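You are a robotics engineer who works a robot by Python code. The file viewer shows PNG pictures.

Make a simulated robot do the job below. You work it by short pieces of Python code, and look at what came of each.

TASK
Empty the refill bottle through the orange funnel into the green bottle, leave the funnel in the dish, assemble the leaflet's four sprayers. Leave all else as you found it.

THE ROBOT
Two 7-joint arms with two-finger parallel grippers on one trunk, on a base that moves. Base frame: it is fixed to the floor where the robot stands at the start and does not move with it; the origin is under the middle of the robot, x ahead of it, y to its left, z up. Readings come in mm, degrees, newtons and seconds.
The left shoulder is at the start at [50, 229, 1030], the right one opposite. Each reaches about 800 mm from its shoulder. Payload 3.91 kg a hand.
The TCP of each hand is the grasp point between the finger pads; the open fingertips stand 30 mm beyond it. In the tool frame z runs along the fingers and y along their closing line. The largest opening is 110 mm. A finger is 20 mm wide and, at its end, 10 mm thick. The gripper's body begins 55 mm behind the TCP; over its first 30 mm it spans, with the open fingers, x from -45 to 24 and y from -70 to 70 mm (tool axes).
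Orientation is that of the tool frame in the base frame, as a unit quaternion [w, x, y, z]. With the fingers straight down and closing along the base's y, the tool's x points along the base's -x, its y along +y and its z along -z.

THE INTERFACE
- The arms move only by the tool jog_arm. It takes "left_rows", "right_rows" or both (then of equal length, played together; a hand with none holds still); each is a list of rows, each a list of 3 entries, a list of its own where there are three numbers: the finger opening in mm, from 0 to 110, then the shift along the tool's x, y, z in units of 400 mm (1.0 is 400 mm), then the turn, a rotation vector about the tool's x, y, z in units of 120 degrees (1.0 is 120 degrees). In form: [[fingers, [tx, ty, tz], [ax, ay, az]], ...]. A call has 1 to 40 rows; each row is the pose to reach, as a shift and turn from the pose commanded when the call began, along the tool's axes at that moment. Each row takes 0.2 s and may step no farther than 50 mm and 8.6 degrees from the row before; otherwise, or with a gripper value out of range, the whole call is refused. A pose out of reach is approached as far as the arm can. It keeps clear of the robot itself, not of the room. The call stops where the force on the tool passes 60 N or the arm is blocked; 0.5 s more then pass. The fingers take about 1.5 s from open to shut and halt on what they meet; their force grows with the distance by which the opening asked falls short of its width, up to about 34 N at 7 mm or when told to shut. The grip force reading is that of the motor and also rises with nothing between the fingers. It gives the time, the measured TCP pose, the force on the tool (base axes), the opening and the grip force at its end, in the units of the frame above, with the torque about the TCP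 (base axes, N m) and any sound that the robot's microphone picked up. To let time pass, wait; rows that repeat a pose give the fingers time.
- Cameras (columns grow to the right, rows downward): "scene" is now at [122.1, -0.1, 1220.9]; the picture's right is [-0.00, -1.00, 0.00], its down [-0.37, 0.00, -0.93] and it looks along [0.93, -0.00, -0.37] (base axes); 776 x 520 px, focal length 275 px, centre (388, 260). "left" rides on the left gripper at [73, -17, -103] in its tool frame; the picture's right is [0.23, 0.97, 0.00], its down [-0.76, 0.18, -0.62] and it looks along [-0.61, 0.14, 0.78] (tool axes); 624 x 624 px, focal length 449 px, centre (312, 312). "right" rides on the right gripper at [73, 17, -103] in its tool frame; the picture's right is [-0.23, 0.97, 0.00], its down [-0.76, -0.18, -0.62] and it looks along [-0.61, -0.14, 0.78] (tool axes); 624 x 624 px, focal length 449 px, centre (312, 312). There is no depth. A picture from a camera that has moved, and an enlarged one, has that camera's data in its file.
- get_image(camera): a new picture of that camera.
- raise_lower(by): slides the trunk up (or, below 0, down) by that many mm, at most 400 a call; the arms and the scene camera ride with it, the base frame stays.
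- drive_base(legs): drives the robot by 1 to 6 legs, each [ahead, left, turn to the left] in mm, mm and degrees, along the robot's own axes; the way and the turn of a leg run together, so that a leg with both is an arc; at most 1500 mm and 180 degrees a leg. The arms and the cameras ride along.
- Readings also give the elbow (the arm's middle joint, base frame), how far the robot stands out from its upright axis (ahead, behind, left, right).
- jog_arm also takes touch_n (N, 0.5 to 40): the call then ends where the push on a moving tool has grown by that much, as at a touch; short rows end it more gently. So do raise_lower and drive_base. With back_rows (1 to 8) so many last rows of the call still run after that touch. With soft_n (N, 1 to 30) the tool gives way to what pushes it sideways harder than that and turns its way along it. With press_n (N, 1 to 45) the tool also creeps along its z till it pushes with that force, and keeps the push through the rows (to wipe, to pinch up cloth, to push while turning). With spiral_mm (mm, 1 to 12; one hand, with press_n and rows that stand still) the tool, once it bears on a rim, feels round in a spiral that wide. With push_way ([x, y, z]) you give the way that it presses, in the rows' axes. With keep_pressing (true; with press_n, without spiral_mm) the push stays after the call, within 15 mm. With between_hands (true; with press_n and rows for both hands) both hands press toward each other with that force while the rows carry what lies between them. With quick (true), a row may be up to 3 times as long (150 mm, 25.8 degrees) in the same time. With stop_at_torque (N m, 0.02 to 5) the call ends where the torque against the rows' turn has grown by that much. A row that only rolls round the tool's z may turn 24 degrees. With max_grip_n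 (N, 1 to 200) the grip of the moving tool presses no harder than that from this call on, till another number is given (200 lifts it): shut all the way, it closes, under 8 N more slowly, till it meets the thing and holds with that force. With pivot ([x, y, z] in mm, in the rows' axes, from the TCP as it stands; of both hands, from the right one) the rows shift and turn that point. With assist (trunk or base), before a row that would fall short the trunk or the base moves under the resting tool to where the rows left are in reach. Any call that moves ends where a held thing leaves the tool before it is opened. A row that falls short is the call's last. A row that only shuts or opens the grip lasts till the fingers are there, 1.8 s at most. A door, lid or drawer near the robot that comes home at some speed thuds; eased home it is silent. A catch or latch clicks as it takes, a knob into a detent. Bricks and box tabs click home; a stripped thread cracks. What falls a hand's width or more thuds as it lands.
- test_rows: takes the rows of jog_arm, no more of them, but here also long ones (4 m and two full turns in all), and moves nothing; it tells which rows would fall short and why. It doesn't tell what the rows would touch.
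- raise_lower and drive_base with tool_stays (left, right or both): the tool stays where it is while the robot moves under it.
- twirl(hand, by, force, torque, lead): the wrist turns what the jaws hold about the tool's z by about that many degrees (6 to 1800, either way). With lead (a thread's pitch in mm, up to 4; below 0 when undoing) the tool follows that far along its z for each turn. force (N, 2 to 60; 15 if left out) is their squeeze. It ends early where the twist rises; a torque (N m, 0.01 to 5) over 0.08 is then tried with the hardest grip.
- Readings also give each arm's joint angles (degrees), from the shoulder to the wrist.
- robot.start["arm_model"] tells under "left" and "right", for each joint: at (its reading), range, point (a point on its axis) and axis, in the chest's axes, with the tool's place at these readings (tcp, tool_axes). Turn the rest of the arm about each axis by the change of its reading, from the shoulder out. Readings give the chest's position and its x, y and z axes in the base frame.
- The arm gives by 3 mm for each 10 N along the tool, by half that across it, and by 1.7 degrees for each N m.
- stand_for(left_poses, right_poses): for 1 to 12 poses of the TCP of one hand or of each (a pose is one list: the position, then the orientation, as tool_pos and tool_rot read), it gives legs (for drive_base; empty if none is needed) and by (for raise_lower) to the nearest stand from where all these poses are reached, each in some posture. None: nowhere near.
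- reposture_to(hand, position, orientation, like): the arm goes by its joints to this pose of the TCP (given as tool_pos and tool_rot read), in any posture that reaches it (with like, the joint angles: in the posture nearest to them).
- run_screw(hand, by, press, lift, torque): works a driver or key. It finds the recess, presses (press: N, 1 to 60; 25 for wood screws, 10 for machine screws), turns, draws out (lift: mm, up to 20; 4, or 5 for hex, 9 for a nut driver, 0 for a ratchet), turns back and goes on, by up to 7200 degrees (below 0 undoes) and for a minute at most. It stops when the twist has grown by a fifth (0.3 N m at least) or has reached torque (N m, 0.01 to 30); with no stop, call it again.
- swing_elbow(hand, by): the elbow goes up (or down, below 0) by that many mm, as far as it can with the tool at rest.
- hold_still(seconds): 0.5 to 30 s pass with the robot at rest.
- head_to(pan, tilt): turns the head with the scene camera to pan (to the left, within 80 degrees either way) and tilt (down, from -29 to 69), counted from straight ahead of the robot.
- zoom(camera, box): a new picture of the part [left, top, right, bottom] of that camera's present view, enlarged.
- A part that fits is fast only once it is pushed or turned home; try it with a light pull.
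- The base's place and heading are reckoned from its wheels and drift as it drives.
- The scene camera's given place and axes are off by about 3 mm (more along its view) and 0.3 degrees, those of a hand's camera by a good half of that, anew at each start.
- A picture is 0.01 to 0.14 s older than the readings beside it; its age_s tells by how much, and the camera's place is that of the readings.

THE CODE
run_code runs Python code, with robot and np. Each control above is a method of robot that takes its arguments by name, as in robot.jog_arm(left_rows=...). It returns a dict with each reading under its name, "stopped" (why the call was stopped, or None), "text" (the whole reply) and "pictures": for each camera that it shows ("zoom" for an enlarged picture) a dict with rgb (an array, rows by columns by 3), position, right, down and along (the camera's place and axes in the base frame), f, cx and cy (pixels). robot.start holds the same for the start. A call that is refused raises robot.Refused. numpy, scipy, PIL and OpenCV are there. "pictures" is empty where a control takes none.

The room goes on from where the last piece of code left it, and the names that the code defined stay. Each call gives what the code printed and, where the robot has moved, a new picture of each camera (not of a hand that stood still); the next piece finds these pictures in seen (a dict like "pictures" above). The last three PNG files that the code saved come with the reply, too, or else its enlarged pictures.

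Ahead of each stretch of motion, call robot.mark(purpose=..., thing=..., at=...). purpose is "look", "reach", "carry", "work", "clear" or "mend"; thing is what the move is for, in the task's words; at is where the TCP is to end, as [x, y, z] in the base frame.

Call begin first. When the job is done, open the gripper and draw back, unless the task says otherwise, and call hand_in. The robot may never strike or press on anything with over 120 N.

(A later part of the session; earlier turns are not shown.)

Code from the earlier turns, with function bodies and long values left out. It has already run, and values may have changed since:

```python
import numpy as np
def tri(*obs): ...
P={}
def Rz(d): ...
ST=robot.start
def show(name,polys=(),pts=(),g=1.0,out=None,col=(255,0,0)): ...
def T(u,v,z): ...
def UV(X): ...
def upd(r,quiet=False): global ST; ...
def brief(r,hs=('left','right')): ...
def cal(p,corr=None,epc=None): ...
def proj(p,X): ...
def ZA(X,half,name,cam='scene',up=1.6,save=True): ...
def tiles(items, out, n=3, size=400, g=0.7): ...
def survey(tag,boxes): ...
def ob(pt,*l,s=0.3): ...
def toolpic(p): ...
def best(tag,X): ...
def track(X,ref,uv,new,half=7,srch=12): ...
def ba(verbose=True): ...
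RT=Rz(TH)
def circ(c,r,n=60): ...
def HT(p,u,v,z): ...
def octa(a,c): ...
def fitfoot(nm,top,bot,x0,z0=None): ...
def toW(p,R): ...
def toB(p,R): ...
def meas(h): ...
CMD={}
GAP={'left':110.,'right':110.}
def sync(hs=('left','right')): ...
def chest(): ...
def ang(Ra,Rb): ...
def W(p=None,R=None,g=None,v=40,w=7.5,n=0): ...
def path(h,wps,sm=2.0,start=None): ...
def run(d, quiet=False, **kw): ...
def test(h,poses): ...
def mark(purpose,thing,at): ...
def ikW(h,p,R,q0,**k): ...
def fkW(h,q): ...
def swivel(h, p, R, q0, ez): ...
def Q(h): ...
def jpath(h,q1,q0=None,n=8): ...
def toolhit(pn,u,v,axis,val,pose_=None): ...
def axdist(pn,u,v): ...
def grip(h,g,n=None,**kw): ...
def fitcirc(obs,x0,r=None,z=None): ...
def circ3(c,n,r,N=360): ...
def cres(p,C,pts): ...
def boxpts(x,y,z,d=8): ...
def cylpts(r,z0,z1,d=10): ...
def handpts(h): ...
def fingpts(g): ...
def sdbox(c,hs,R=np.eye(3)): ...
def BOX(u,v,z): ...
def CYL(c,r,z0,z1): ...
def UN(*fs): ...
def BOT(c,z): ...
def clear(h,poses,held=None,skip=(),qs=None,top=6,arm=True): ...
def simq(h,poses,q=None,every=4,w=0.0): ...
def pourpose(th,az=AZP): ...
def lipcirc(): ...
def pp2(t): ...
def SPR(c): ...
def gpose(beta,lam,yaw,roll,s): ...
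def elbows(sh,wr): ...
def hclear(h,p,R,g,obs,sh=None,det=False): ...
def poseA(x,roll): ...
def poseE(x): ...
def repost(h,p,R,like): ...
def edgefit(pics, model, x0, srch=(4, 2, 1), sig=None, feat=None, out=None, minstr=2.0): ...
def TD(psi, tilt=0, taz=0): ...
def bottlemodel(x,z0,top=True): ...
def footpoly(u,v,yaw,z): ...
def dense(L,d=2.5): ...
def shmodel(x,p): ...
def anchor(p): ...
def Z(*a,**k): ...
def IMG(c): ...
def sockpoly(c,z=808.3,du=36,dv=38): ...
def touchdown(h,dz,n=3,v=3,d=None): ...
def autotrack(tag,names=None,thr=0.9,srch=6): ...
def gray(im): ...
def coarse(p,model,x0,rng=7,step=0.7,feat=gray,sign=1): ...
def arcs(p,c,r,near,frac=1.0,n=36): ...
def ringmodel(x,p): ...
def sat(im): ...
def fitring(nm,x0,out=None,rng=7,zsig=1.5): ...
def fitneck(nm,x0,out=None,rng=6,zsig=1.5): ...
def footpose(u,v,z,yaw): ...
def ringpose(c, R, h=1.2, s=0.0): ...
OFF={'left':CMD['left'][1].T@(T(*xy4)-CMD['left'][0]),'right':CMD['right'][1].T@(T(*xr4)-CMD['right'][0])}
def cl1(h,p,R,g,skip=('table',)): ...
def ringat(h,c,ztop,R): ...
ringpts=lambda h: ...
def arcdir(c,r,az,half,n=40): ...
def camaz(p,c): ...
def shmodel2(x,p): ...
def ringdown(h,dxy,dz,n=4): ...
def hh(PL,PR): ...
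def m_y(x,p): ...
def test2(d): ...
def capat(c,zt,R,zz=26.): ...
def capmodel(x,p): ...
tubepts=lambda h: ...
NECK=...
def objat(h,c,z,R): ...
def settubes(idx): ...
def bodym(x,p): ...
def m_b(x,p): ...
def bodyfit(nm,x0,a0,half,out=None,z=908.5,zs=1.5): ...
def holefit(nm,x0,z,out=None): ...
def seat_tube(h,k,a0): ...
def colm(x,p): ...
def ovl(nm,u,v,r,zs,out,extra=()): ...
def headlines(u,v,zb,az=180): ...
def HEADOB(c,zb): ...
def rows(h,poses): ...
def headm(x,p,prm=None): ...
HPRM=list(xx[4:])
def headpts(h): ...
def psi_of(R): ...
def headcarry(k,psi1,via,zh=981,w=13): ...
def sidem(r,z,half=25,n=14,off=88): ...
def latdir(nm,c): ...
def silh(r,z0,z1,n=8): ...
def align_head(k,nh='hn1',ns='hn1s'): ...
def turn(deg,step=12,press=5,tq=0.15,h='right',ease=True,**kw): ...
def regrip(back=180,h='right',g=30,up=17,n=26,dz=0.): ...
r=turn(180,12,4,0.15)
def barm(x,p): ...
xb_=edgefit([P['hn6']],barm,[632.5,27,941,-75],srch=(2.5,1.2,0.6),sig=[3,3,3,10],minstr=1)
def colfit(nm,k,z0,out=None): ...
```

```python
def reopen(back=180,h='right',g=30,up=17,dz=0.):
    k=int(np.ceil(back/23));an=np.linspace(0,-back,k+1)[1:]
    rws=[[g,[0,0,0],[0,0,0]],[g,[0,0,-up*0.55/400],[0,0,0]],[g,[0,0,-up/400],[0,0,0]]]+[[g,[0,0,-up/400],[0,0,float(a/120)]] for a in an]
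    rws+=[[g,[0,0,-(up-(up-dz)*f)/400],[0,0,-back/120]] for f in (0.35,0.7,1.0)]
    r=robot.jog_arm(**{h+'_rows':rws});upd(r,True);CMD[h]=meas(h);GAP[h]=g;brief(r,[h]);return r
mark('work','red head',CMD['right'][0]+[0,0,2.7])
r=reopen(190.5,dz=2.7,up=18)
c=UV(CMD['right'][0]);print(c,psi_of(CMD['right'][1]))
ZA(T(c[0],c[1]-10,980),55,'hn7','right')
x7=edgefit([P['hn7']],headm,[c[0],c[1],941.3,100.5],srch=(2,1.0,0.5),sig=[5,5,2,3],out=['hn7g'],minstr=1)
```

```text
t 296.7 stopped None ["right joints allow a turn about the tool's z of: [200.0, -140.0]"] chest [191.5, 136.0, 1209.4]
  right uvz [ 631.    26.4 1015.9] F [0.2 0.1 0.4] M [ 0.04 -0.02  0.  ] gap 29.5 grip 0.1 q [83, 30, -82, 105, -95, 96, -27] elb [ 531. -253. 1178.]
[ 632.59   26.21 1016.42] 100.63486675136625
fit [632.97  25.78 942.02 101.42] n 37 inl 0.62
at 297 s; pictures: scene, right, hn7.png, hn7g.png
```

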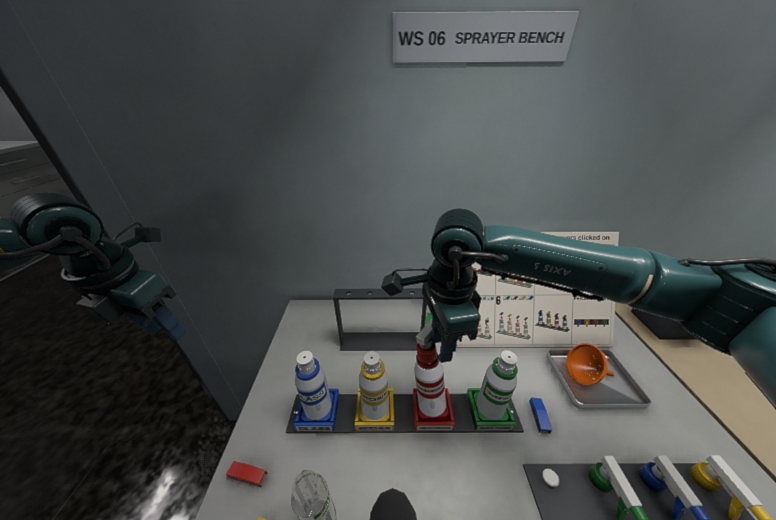

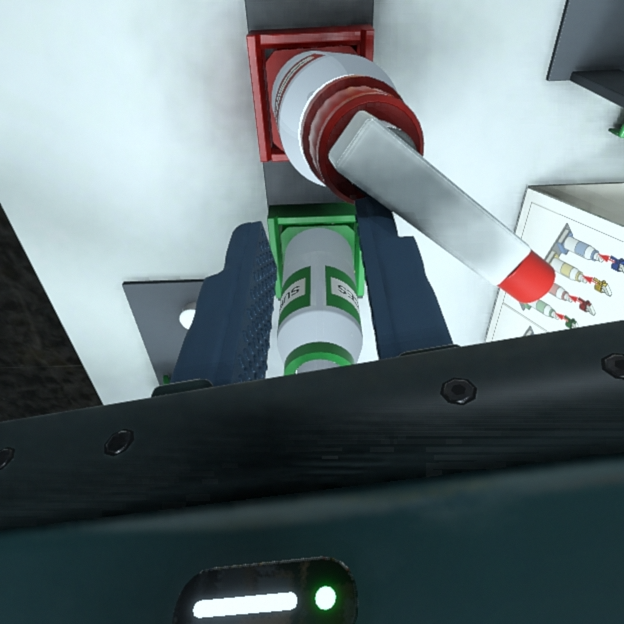

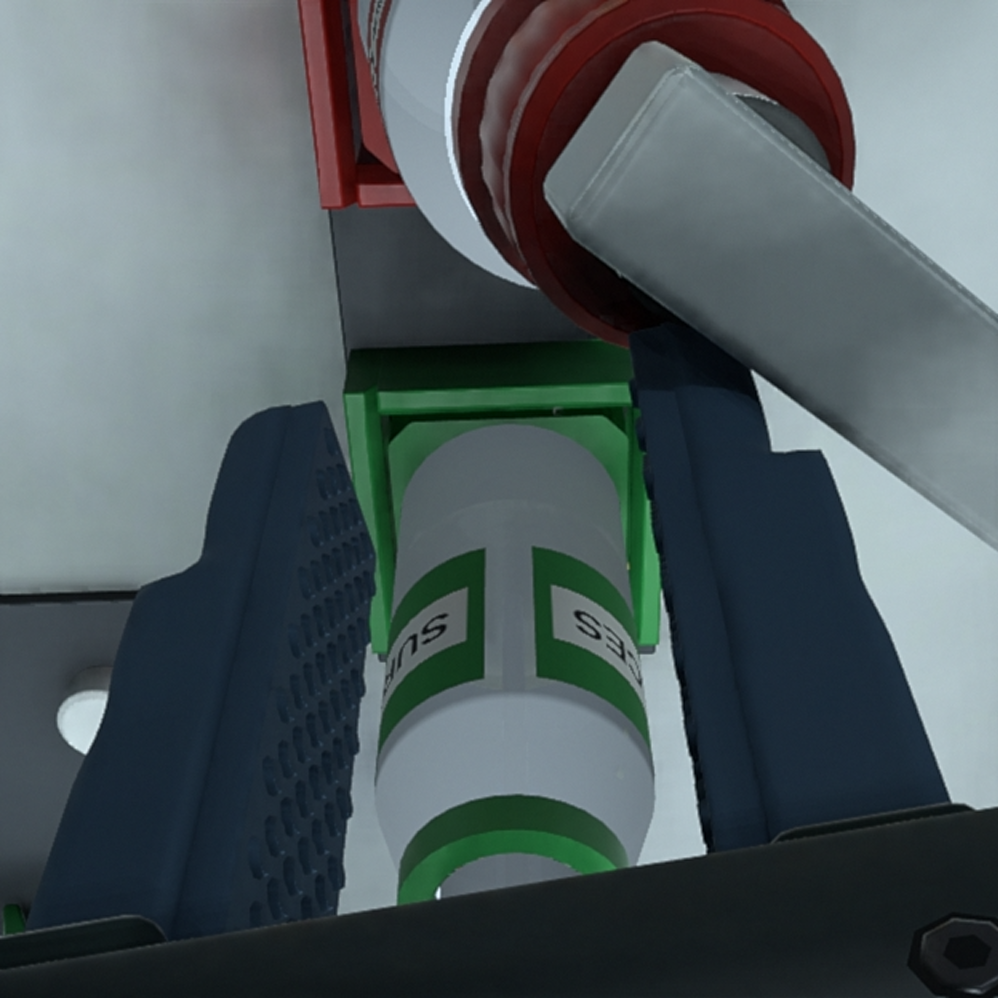

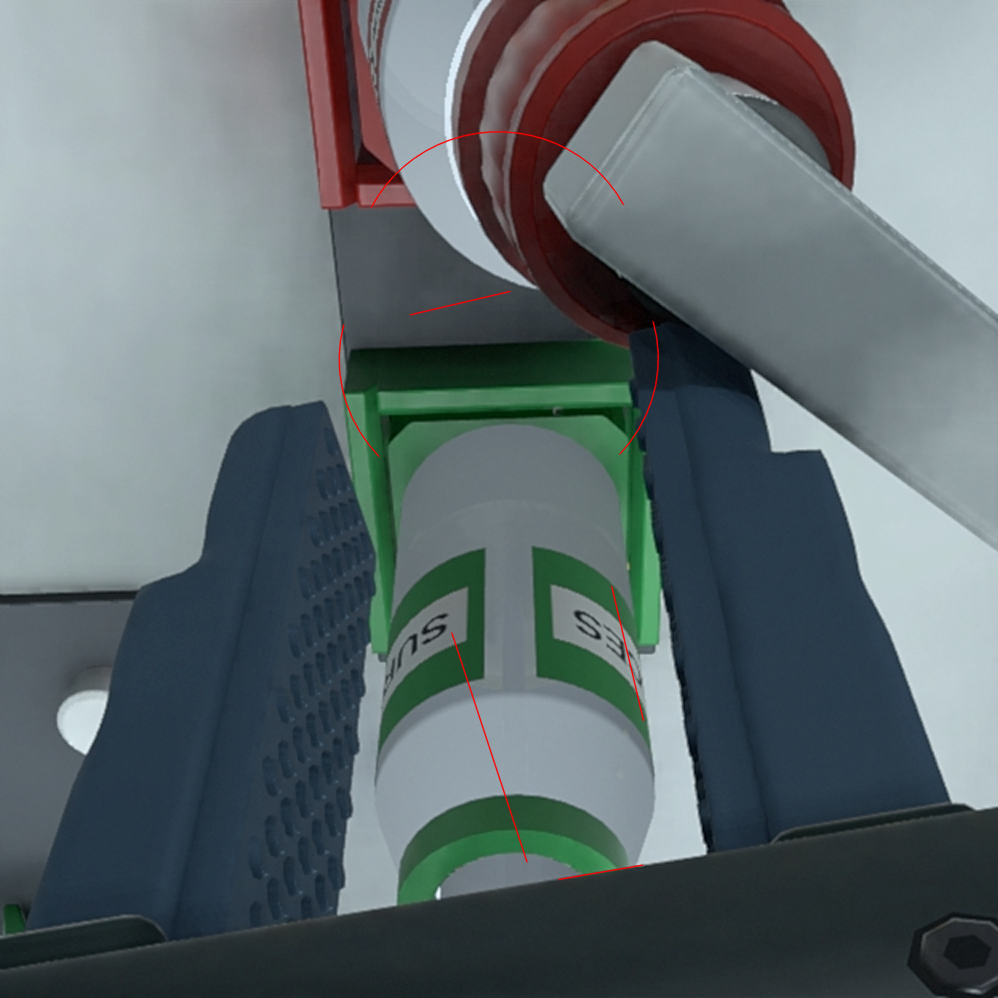

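```python
print(ST['text'])
ZA(T(635,35,900),140,'m1','scene');ZA(T(635,35,985),60,'m2','scene');ZA(T(632,26,810),60,'m3','scene')
p=IMG('right');P['m4']=anchor(p);p=IMG('left');P['m5']=anchor(p)
```

```text
time_s: 296.7
left_tool_pos: [578.1, 556.3, 1051.2]
left_tool_rot: [0.006, 0.995, -0.073, 0.07]
left_contact_force: [-0.2, -0.1, -0.1]
left_torque: [-0.01, 0.0, 0.0]
left_finger_gap: 40.4
left_grip_force: 0.1
left_joint angles: [105.5, 76.0, -102.2, 108.6, -88.0, 83.8, 17.5]
left_elbow: [273.5, 672.1, 1229.1]
right_tool_pos: [624.1, 97.0, 1015.9]
right_tool_rot: [0.001, 0.593, 0.805, -0.003]
right_contact_force: [0.2, 0.1, 0.4]
right_torque: [0.04, -0.02, 0.0]
right_finger_gap: 29.5
right_grip_force: 0.1
right_joint angles: [82.6, 30.4, -81.7, 105.3, -94.8, 96.4, -26.7]
right_elbow: [555.6, -191.7, 1178.0]
right joints allow a turn about the tool's z of: [200.0, -140.0]
trunk travel left (down, up): [-431.0, 72.0]
robot x, y, heading: [193.2, 136.4, 6.5]
stands out: [516.0, 295.0, 588.0, 429.0]
chest position: [191.5, 136.0, 1209.4]
chest axes: [[0.9937, 0.1125, 0.0], [-0.1125, 0.9937, 0.0], [0.0, 0.0, 1.0]]
head pan, tilt: [0.0, 33.9]
at 297 s; pictures: m1.png, m2.png, m3.png
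```

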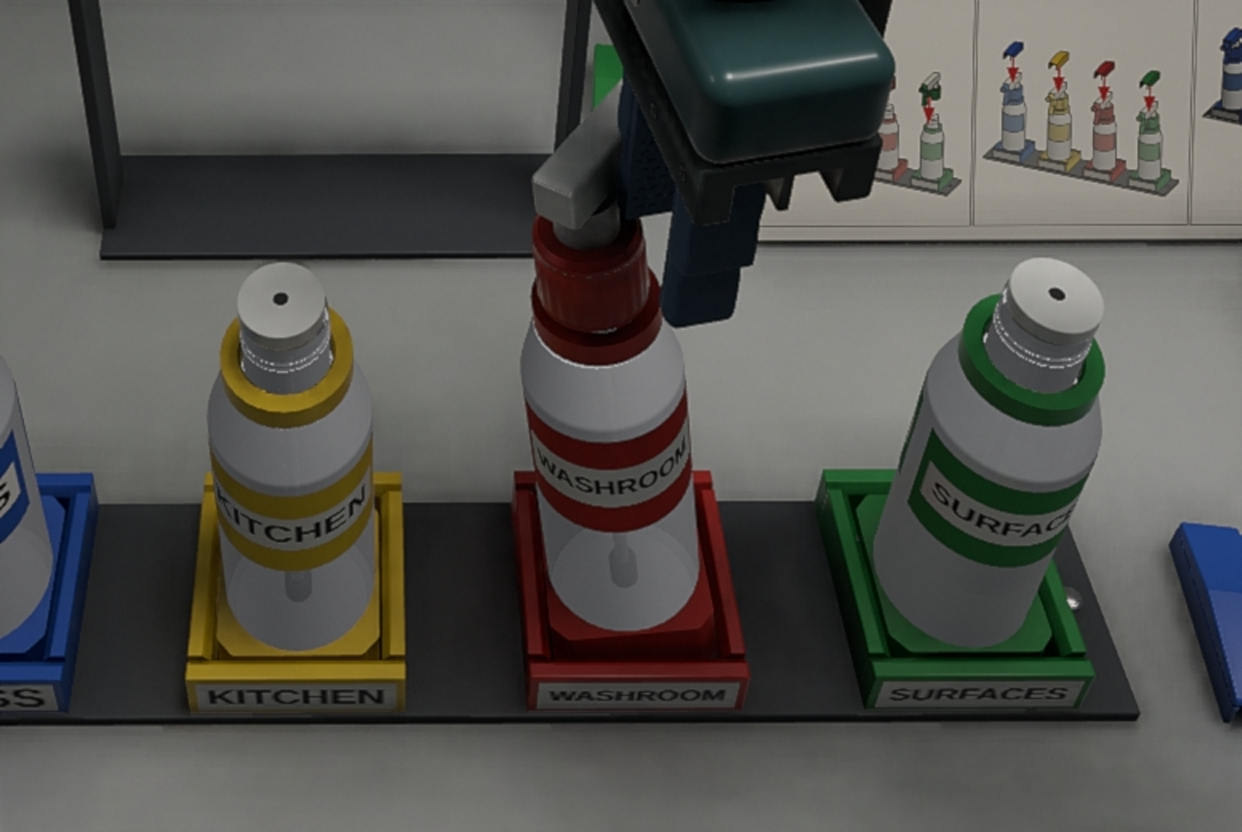

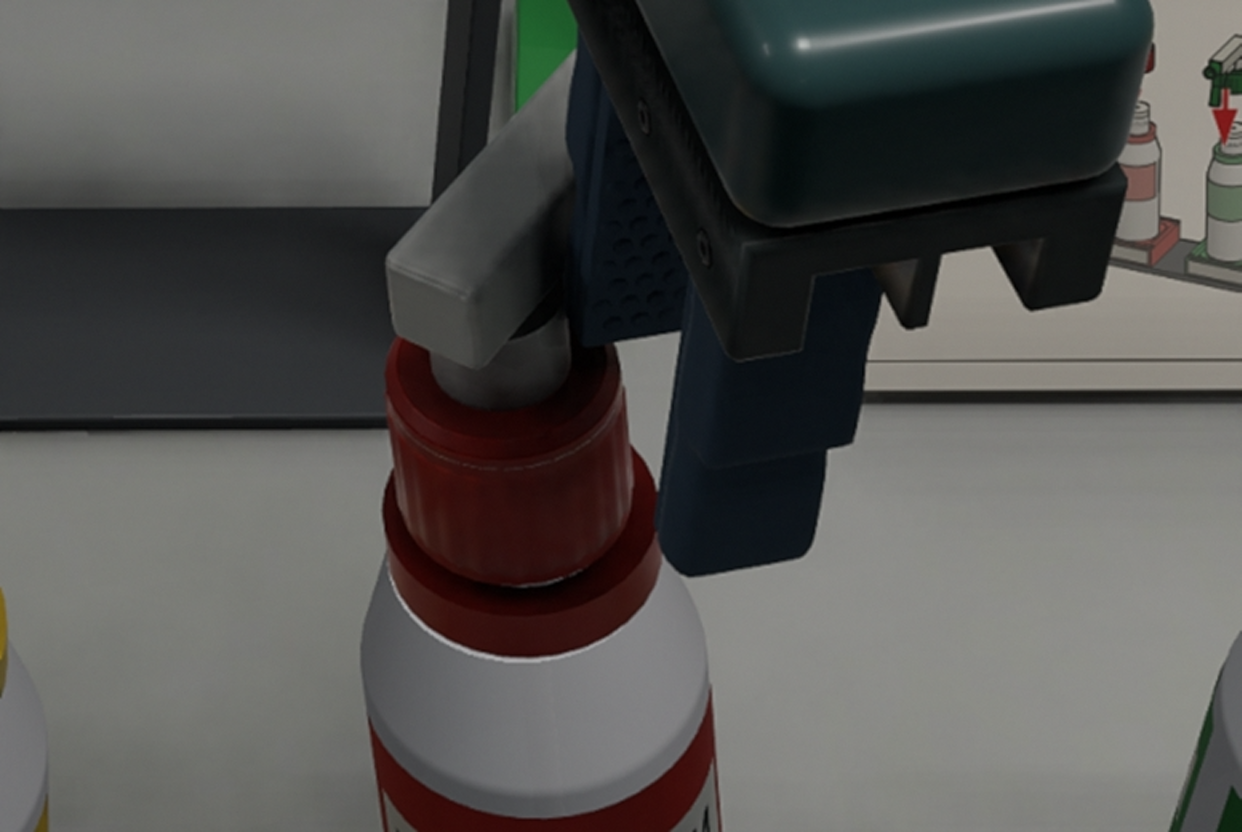

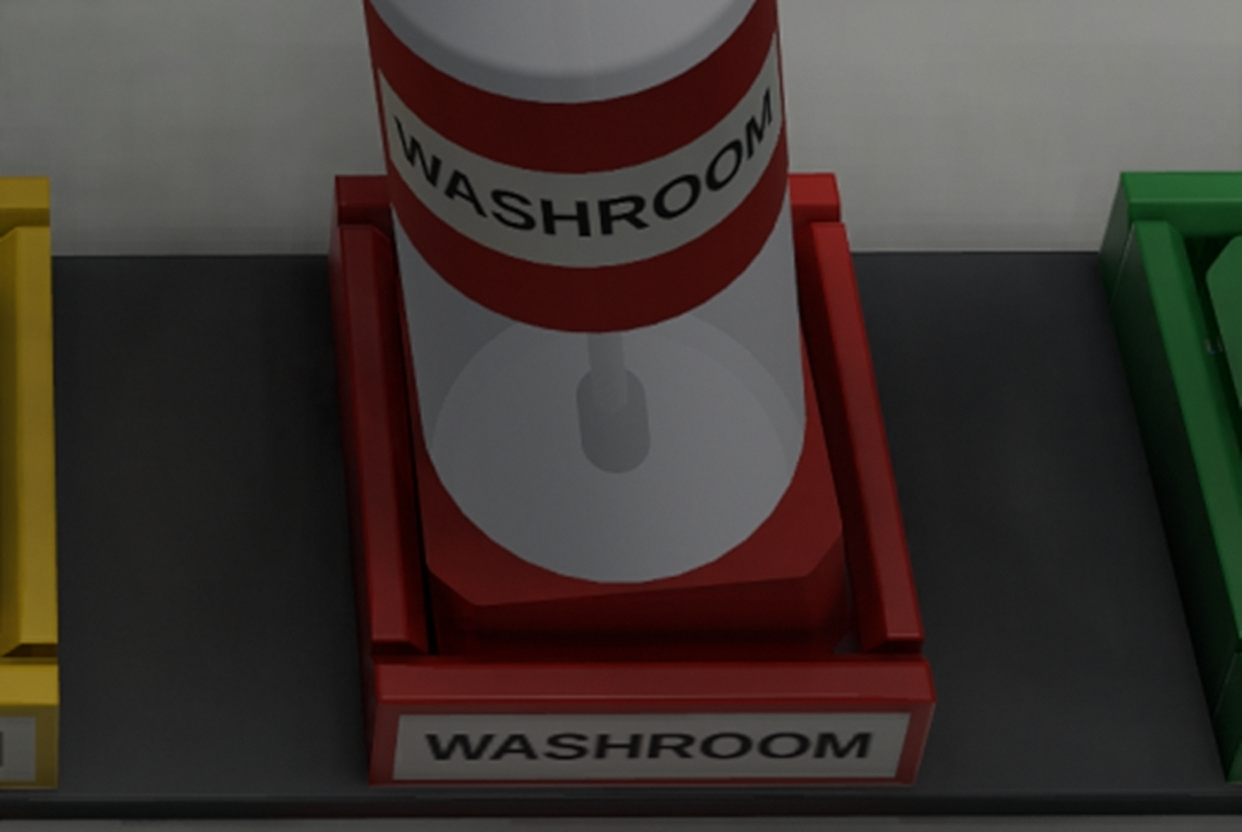

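```python
A,e1=tri((P['m2'],390,261),(P['hn7'],690,68));B,e2=tri((P['m2'],468,297),(P['hn7'],568,222));print(UV(A),UV(B),e1,e2)
A2,e1=tri((P['m2'],396,337),(P['hn7'],655,42));B2,e2=tri((P['m2'],478,369),(P['hn7'],545,185));print(UV(A2),UV(B2),e1,e2)
back=(A+B)/2
for z in (995,1000,1005): print(z,HT('m4',515,262,z))
lat=(A-B)/np.linalg.norm(A-B);fw=np.cross(lat,[0,0,1]);print('nozzle az',np.degrees(np.arctan2(UV(fw)[1],UV(fw)[0])))
top=back+16*fw;print('axis top',UV(top))
pr,Rr=CMD['right']
for s in (1,-1): print([UV(pr+Rr@np.array([a,s*b,30])).round(1) for a in (10,-10) for b in (15,25)])
```

```text
[ 648.85   67.86 1002.92] [ 639.36   57.8  1006.47] [0.51, 0.51] [0.55, 0.55]
[647.52  66.06 987.97] [637.95  55.67 992.52] [0.78, 0.78] [0.47, 0.47]
995 [697.91  18.38 995.  ]
1000 [ 695.39   21.7  1000.  ]
1005 [ 692.87   25.02 1005.  ]
nozzle az -43.36260908113183
axis top [ 655.37   52.19 1004.69]
[array([645.4,  38.6, 986.3]), array([655.2,  40.5, 986.3]), array([649.1,  19. , 986.4]), array([658.9,  20.8, 986.4])]
[array([615.9,  33.1, 986.4]), array([606.1,  31.3, 986.5]), array([619.6,  13.4, 986.5]), array([609.8,  11.6, 986.6])]
at 297 s; pictures: none, as the robot has not moved
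```

```python
pr,Rr=CMD['right'];dv=T(-0.68,-0.73,0)
PR=path('right',[W(pr+dv*20,v=4),W(pr+dv*42,v=2.5)],sm=1.5)
mark('mend','red bottle',PR[-1][0])
r=run({'right':PR},touch_n=4)
ZA(T(635,30,900),140,'m6','scene');ZA(T(632,26,810),60,'m7','scene');ZA(T(640,20,985),65,'m8','right')
```

```text
right world [ 604.1   -3.2 1015.3] err [ 0.1  1.2 -1.2] ang 0.1
t 300.3 stopped None ["right joints allow a turn about the tool's z of: [200.0, -140.0]"] chest [191.8, 136.6, 1210.6]
  right uvz [ 602.7   -4.  1015.2] F [-0.3 -0.2  0.1] M [ 0.    0.03 -0.01] gap 29.5 grip 0.0 q [82, 38, -82, 114, -94, 96, -25] elb [ 512. -289. 1180.]
at 300 s; pictures: scene, right, m6.png, m7.png, m8.png
```

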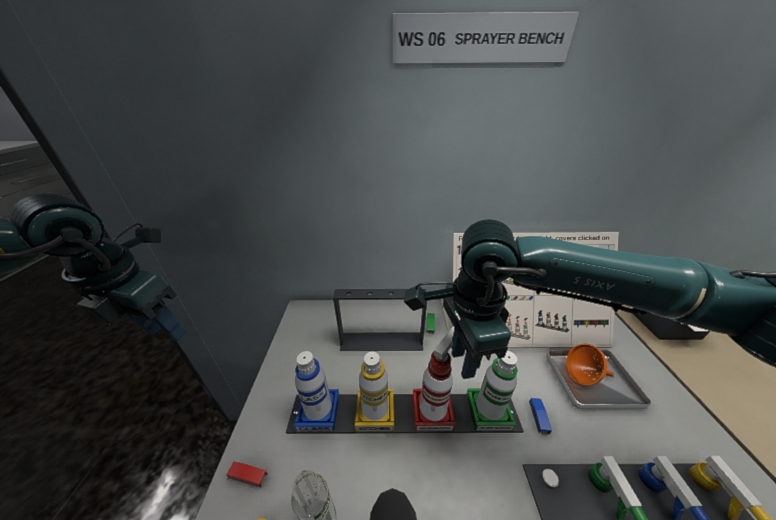

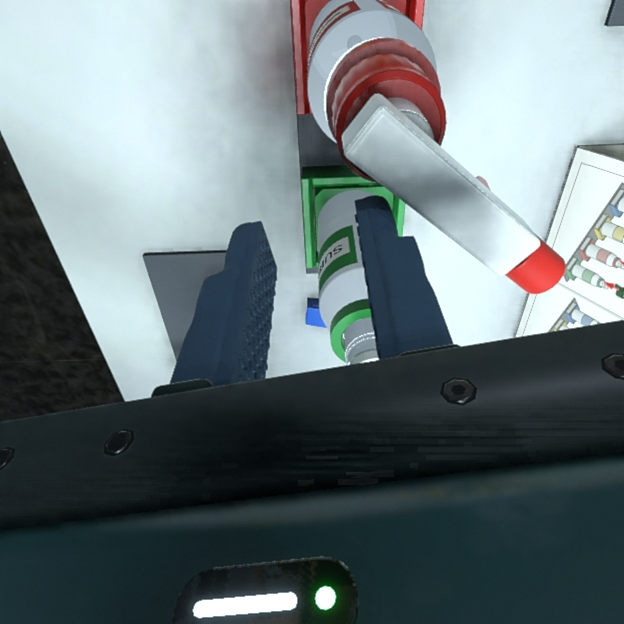

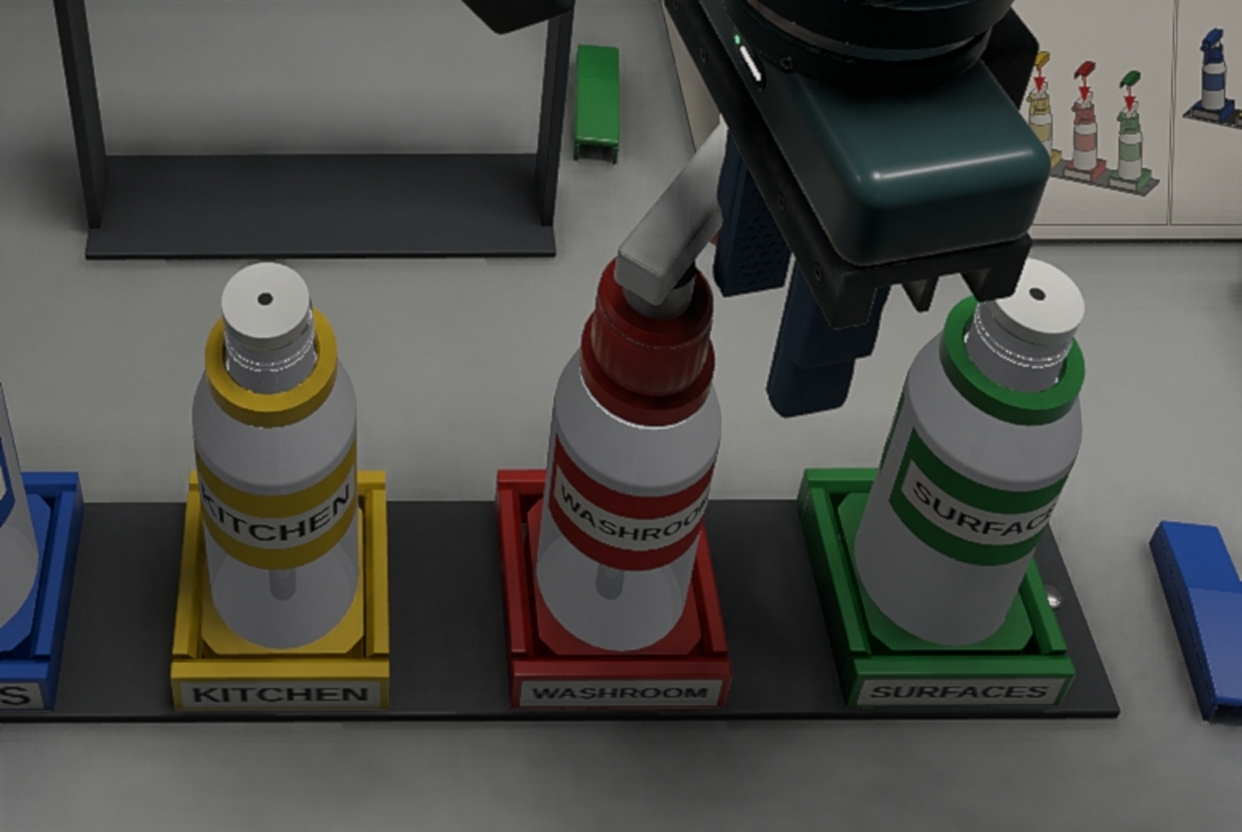

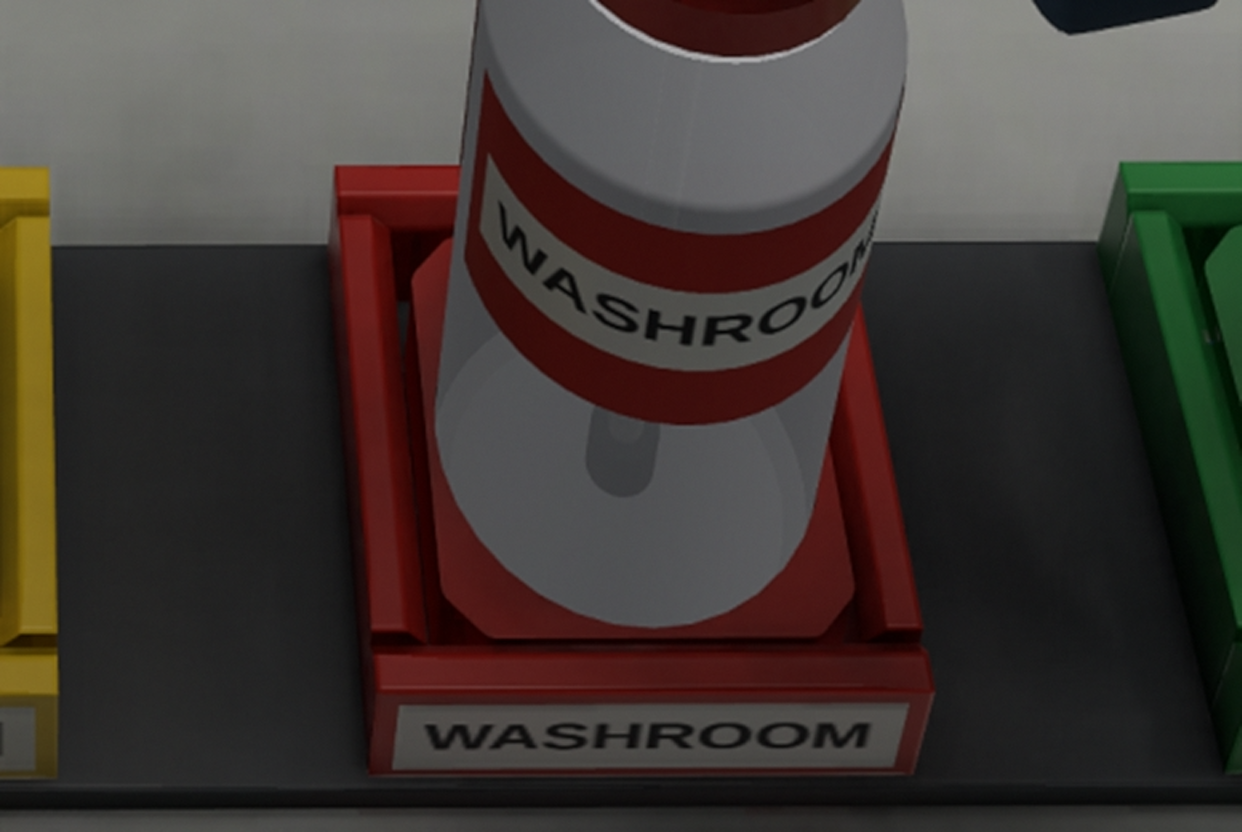

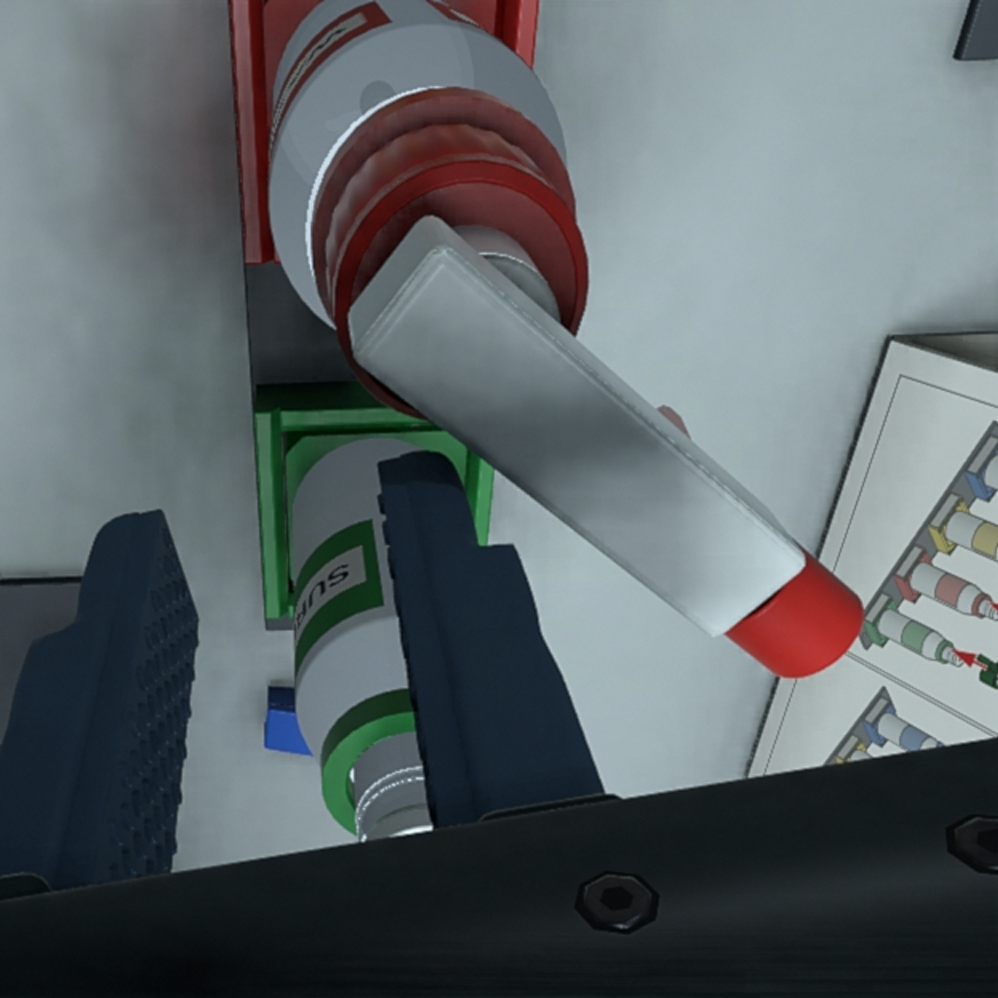

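```python
def headm2(x,p):
    c=T(x[0],x[1],x[2]);az=camaz(p,c);A=RT@Rz(x[3]);w,zt,fr,bk,zc=HPRM
    ln=lambda a,b,n=14: (np.array(a,float)+(np.array(b,float)-a)*np.linspace(0,1,n)[:,None])@A.T+c
    cl=A.T@(cal(p)['position']-c);L=[]
    for s in (1,-1): z=zt-14 if s*cl[1]>w else zt-0.3;L.append(ln([20,s*w,z],[46,s*w,z]))
    L.append(ln([fr,-5,zt-.3],[fr,5,zt-.3],6));z=zt-14 if cl[0]<-bk else zt-.3;L.append(ln([-bk,-5,z],[-bk,5,z],6))
    return L+[arcdir(c,17.8,az,50,20)]
x8=edgefit([P['m8']],headm2,[632,26,941.7,-41],srch=(3,1.5,0.7,0.5),sig=[5,5,2,10],out=['m8g'],minstr=1)
pr,Rr=CMD['right'];Rn=TD(x8[3]+180);tg=T(x8[0],x8[1],x8[2]+30+46.5)
PR=path('right',[W(pr+[0,0,34],v=14),W(tg+[0,0,32],R=Rn,v=14,g=32),W(tg+[0,0,20],v=8)],sm=2)
print(len(PR),UV(tg))
```

```text
fit [630.21  23.29 942.98 -39.25] n 55 inl 0.96
12 [ 630.21   23.29 1019.48]
at 300 s; pictures: m8g.png
```

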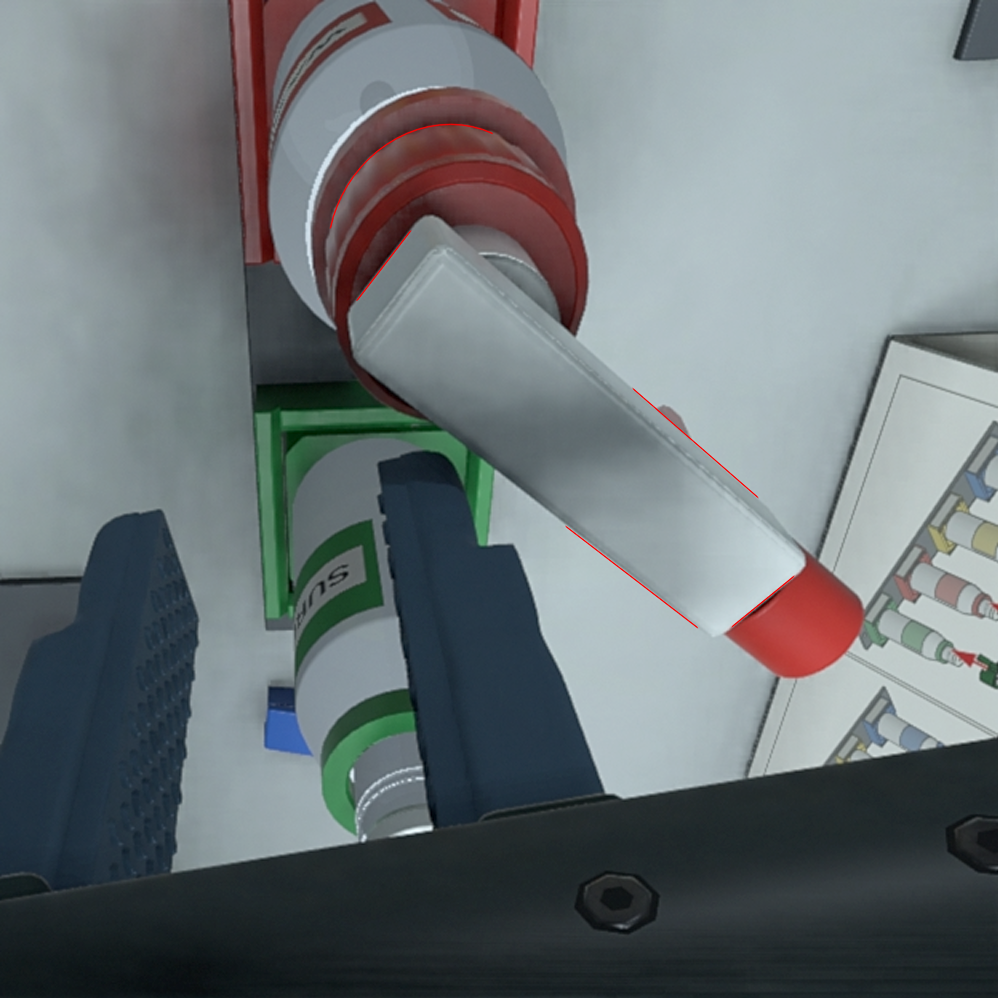

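```python
mark('mend','red head',tg)
r=run({'right':PR})
c=UV(CMD['right'][0]);ZA(T(c[0]+10,c[1]-8,980),55,'hn8','right')
x9=edgefit([P['hn8']],headm2,x8,srch=(2,1.0,0.5),sig=[5,5,2,3],out=['hn8g'],minstr=1)
if np.linalg.norm(x9[:2]-x8[:2])<3 and abs(x9[3]-x8[3])<4:
    pr,Rr=CMD['right'];tg=T(x9[0],x9[1],x9[2]+30+46.3)
    r=run({'right':path('right',[W(np.r_[tg[:2],pr[2]-6],R=TD(x9[3]+180),v=4),W(tg,v=4,g=28)],sm=1)},touch_n=3)
    c=UV(CMD['right'][0]);ZA(T(c[0]+10,c[1]-8,980),55,'hn9','right')
    x10=edgefit([P['hn9']],headm2,x9,srch=(1.5,0.8,0.5),sig=[5,5,2,3],out=['hn9g'],minstr=1);print(c)
```

```text
right world [ 630.7   23.1 1039.4] err [ 0.5 -0.2 -0. ] ang 0.4
t 303.0 stopped None ["right joints allow a turn about the tool's z of: [240.0, -100.0]"] chest [191.8, 136.6, 1210.6]
  right uvz [ 629.2   22.6 1039.4] F [-0.3 -0.1  0.1] M [-0.02  0.02  0.01] gap 31.7 grip 0.0 q [85, 31, -80, 106, -92, 98, -66] elb [ 532. -258. 1190.]
fit [631.62  23.65 941.99 -39.48] n 55 inl 0.98
right world [ 631.4   24.8 1017.6] err [-0.3  1.1 -0.6] ang 0.4
t 304.7 stopped None ["right joints allow a turn about the tool's z of: [240.0, -100.0]"] chest [191.8, 136.6, 1210.6]
  right uvz [ 630.1   24.4 1017.8] F [ 0.8 -0.9  0.8] M [0.01 0.01 0.01] gap 28.8 grip 0.2 q [83, 31, -82, 106, -95, 96, -66] elb [ 531. -255. 1177.]
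fit [631.73  23.07 942.71 -39.15] n 55 inl 0.95
[ 631.54   23.99 1018.1 ]
at 305 s; pictures: scene, right, hn8g.png, hn9.png, hn9g.png
```

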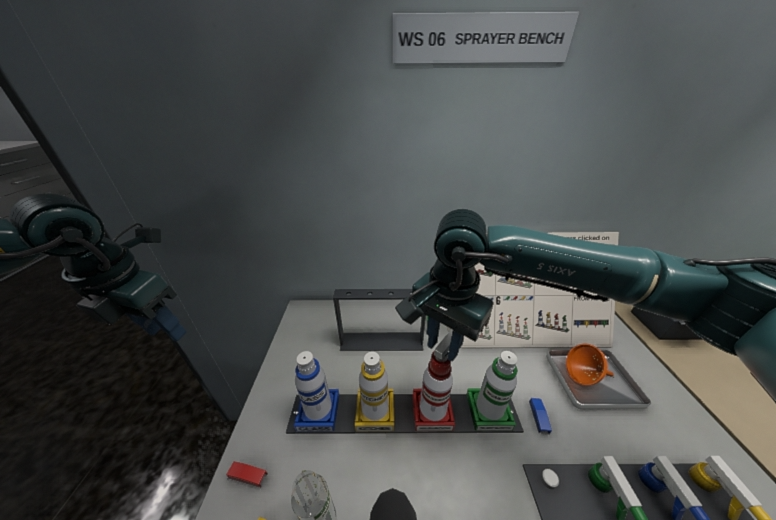

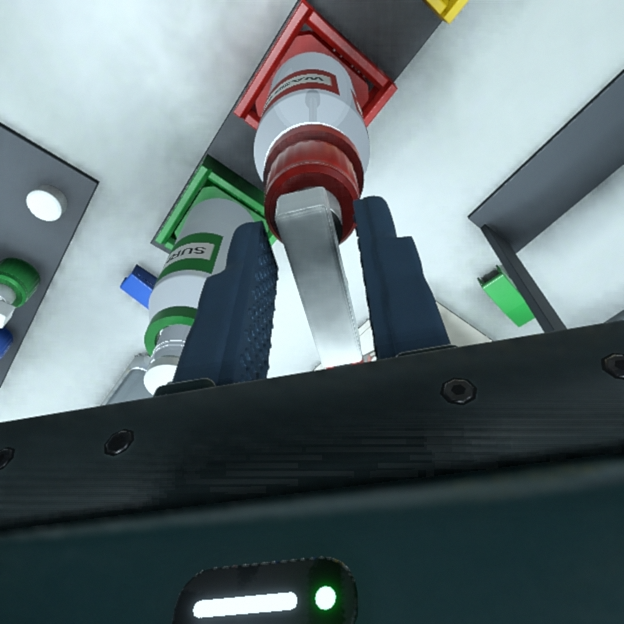

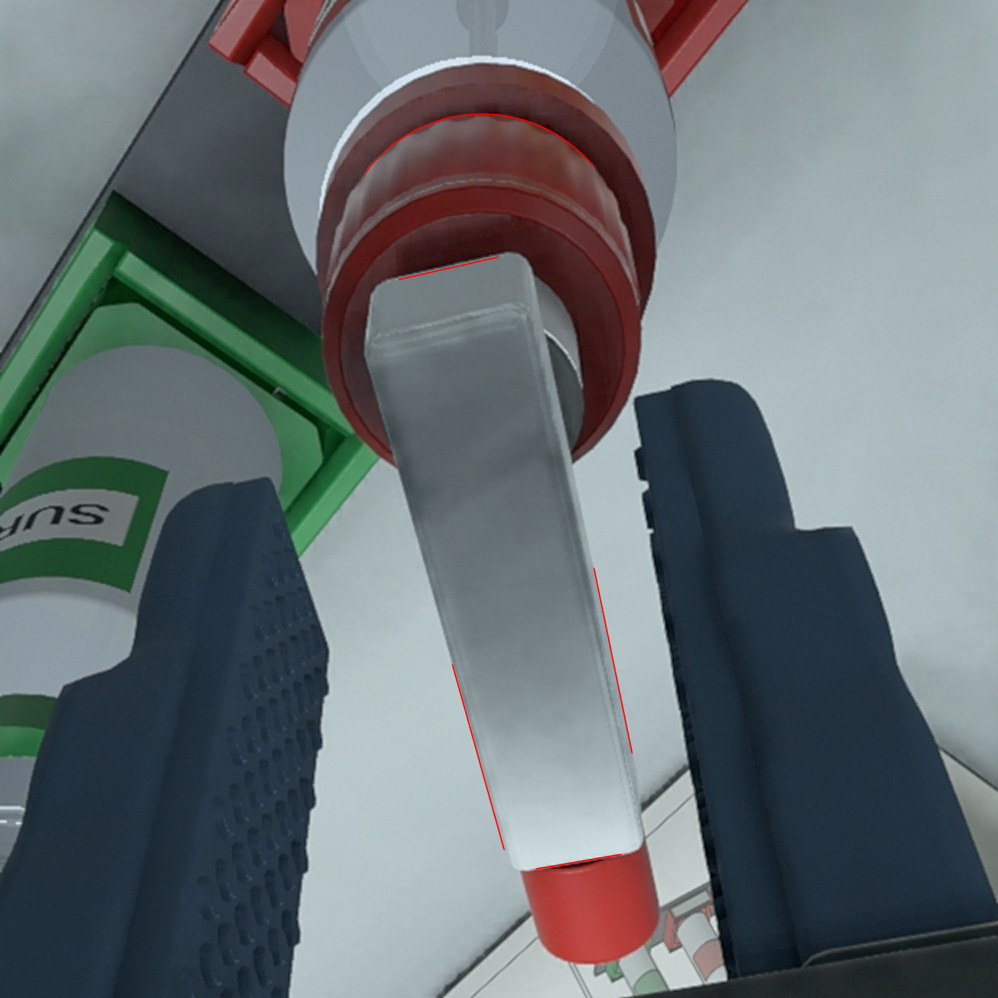

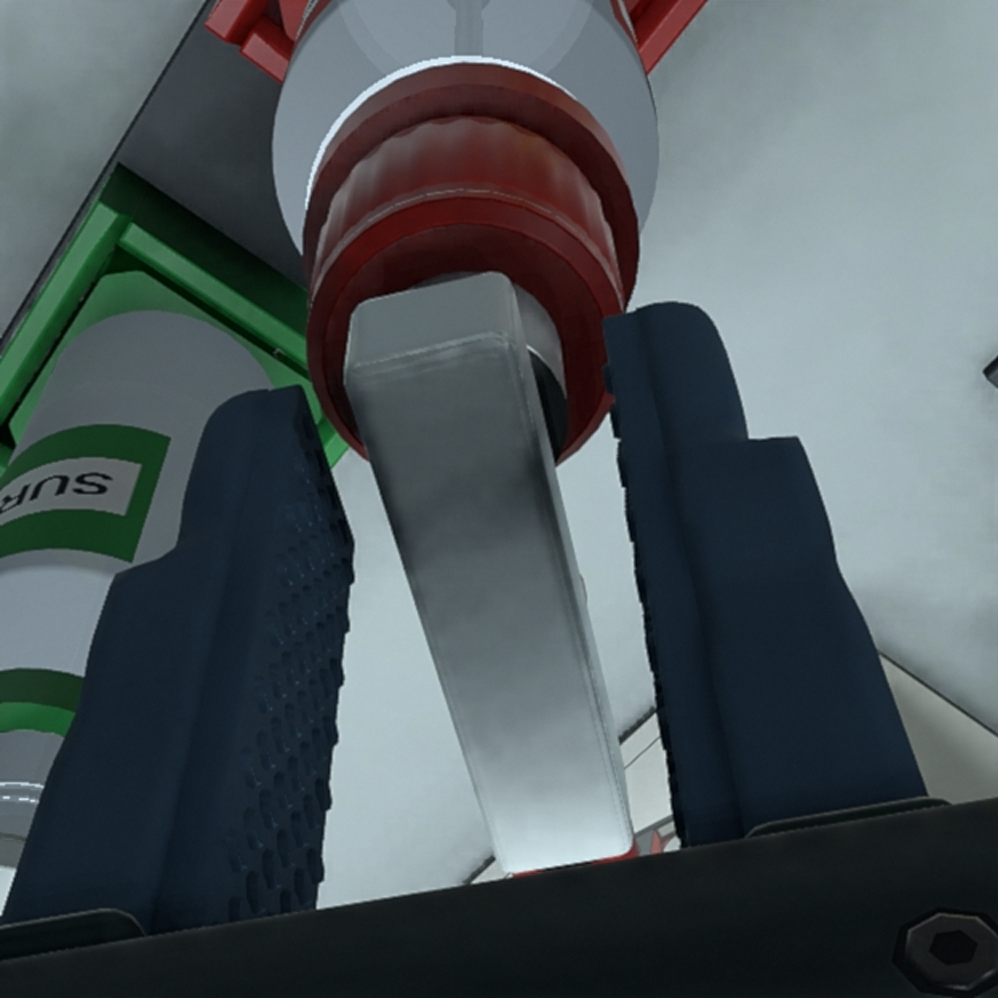

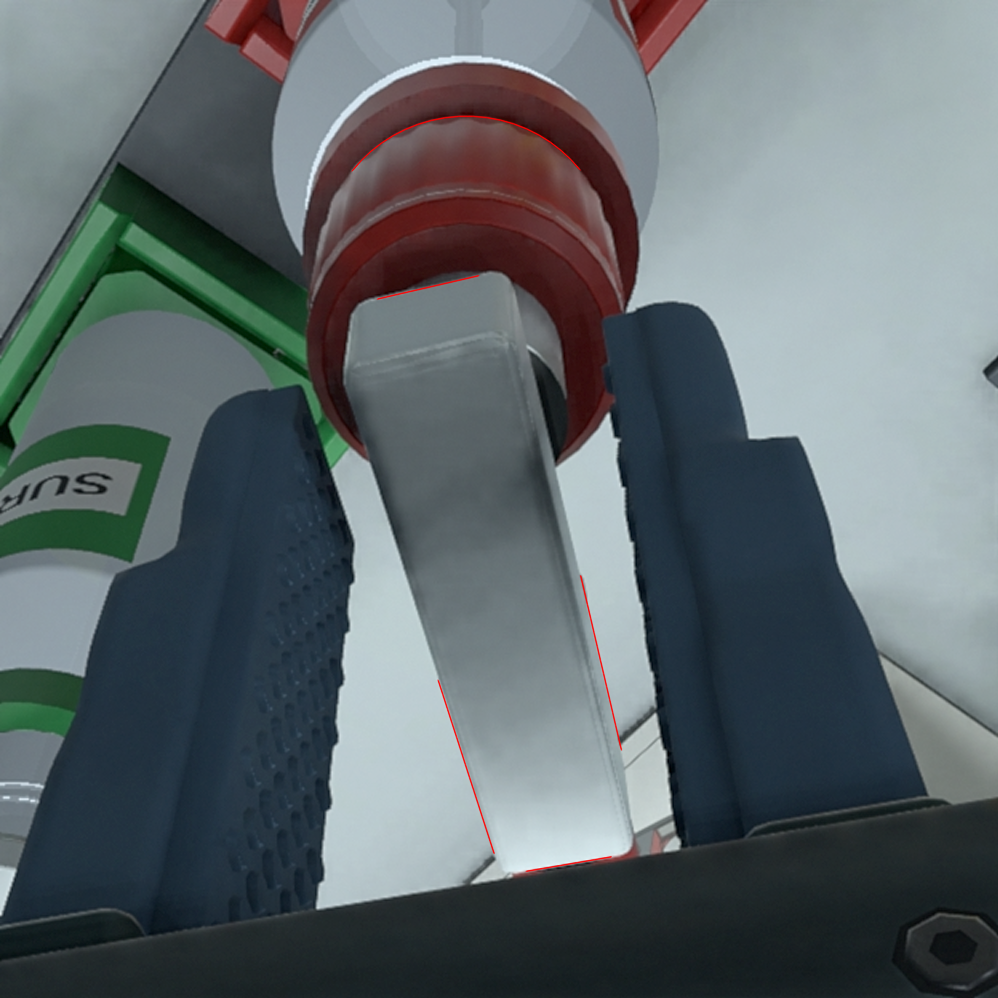

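```python
mark('work','red head',CMD['right'][0]-[0,0,1.5])
grip('right',0,200)
OFF['right']=np.array([0,0,75.4])
if 13.5<ST['right_finger_gap']<16.5:
    r=turn(105,10,4,0.15)
    if not r['stopped']: r=turn(60,4,4,0.2,ease=False)
ZA(T(*NECK['red'],965),55,'hn10s','scene')
```

```text
right world [ 631.3   24.8 1017.6] err [-0.2  0.9 -0.5] ang 0.3
t 305.5 stopped None ["right joints allow a turn about the tool's z of: [240.0, -100.0]"] chest [191.8, 136.6, 1210.6]
  right uvz [ 630.    24.4 1017.7] F [-0.6 -0.2  0.9] M [ 0.01 -0.04  0.01] gap 14.9 grip 34.2 q [83, 31, -82, 106, -95, 96, -66] elb [ 531. -255. 1177.]
psi 41.3 nozzle az -138.7 collar [630.87  24.78 941.69]
t 308.7 stopped stopped in row 13 (right hand): the torque grew by the amount asked; the commanded pose is now the measured one ["right joints allow a turn about the tool's z of: [140.0, -200.0]", 'stopped in row 13 (right hand): the torque grew by the amount asked; the commanded pose is now the measured one'] chest [191.8, 136.6, 1210.6]
  right uvz [ 629.3   24.3 1017.7] F [ 0.9 -0.3  0.2] M [-0.05 -0.01  0.01] gap 14.9 grip 34.0 q [80, 31, -79, 106, -97, 98, 33] elb [ 529. -258. 1167.]
['stopped in row 13 (right hand): the torque grew by the amount asked; the commanded pose is now the measured one']
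at 309 s; pictures: scene, right, hn10s.png
```

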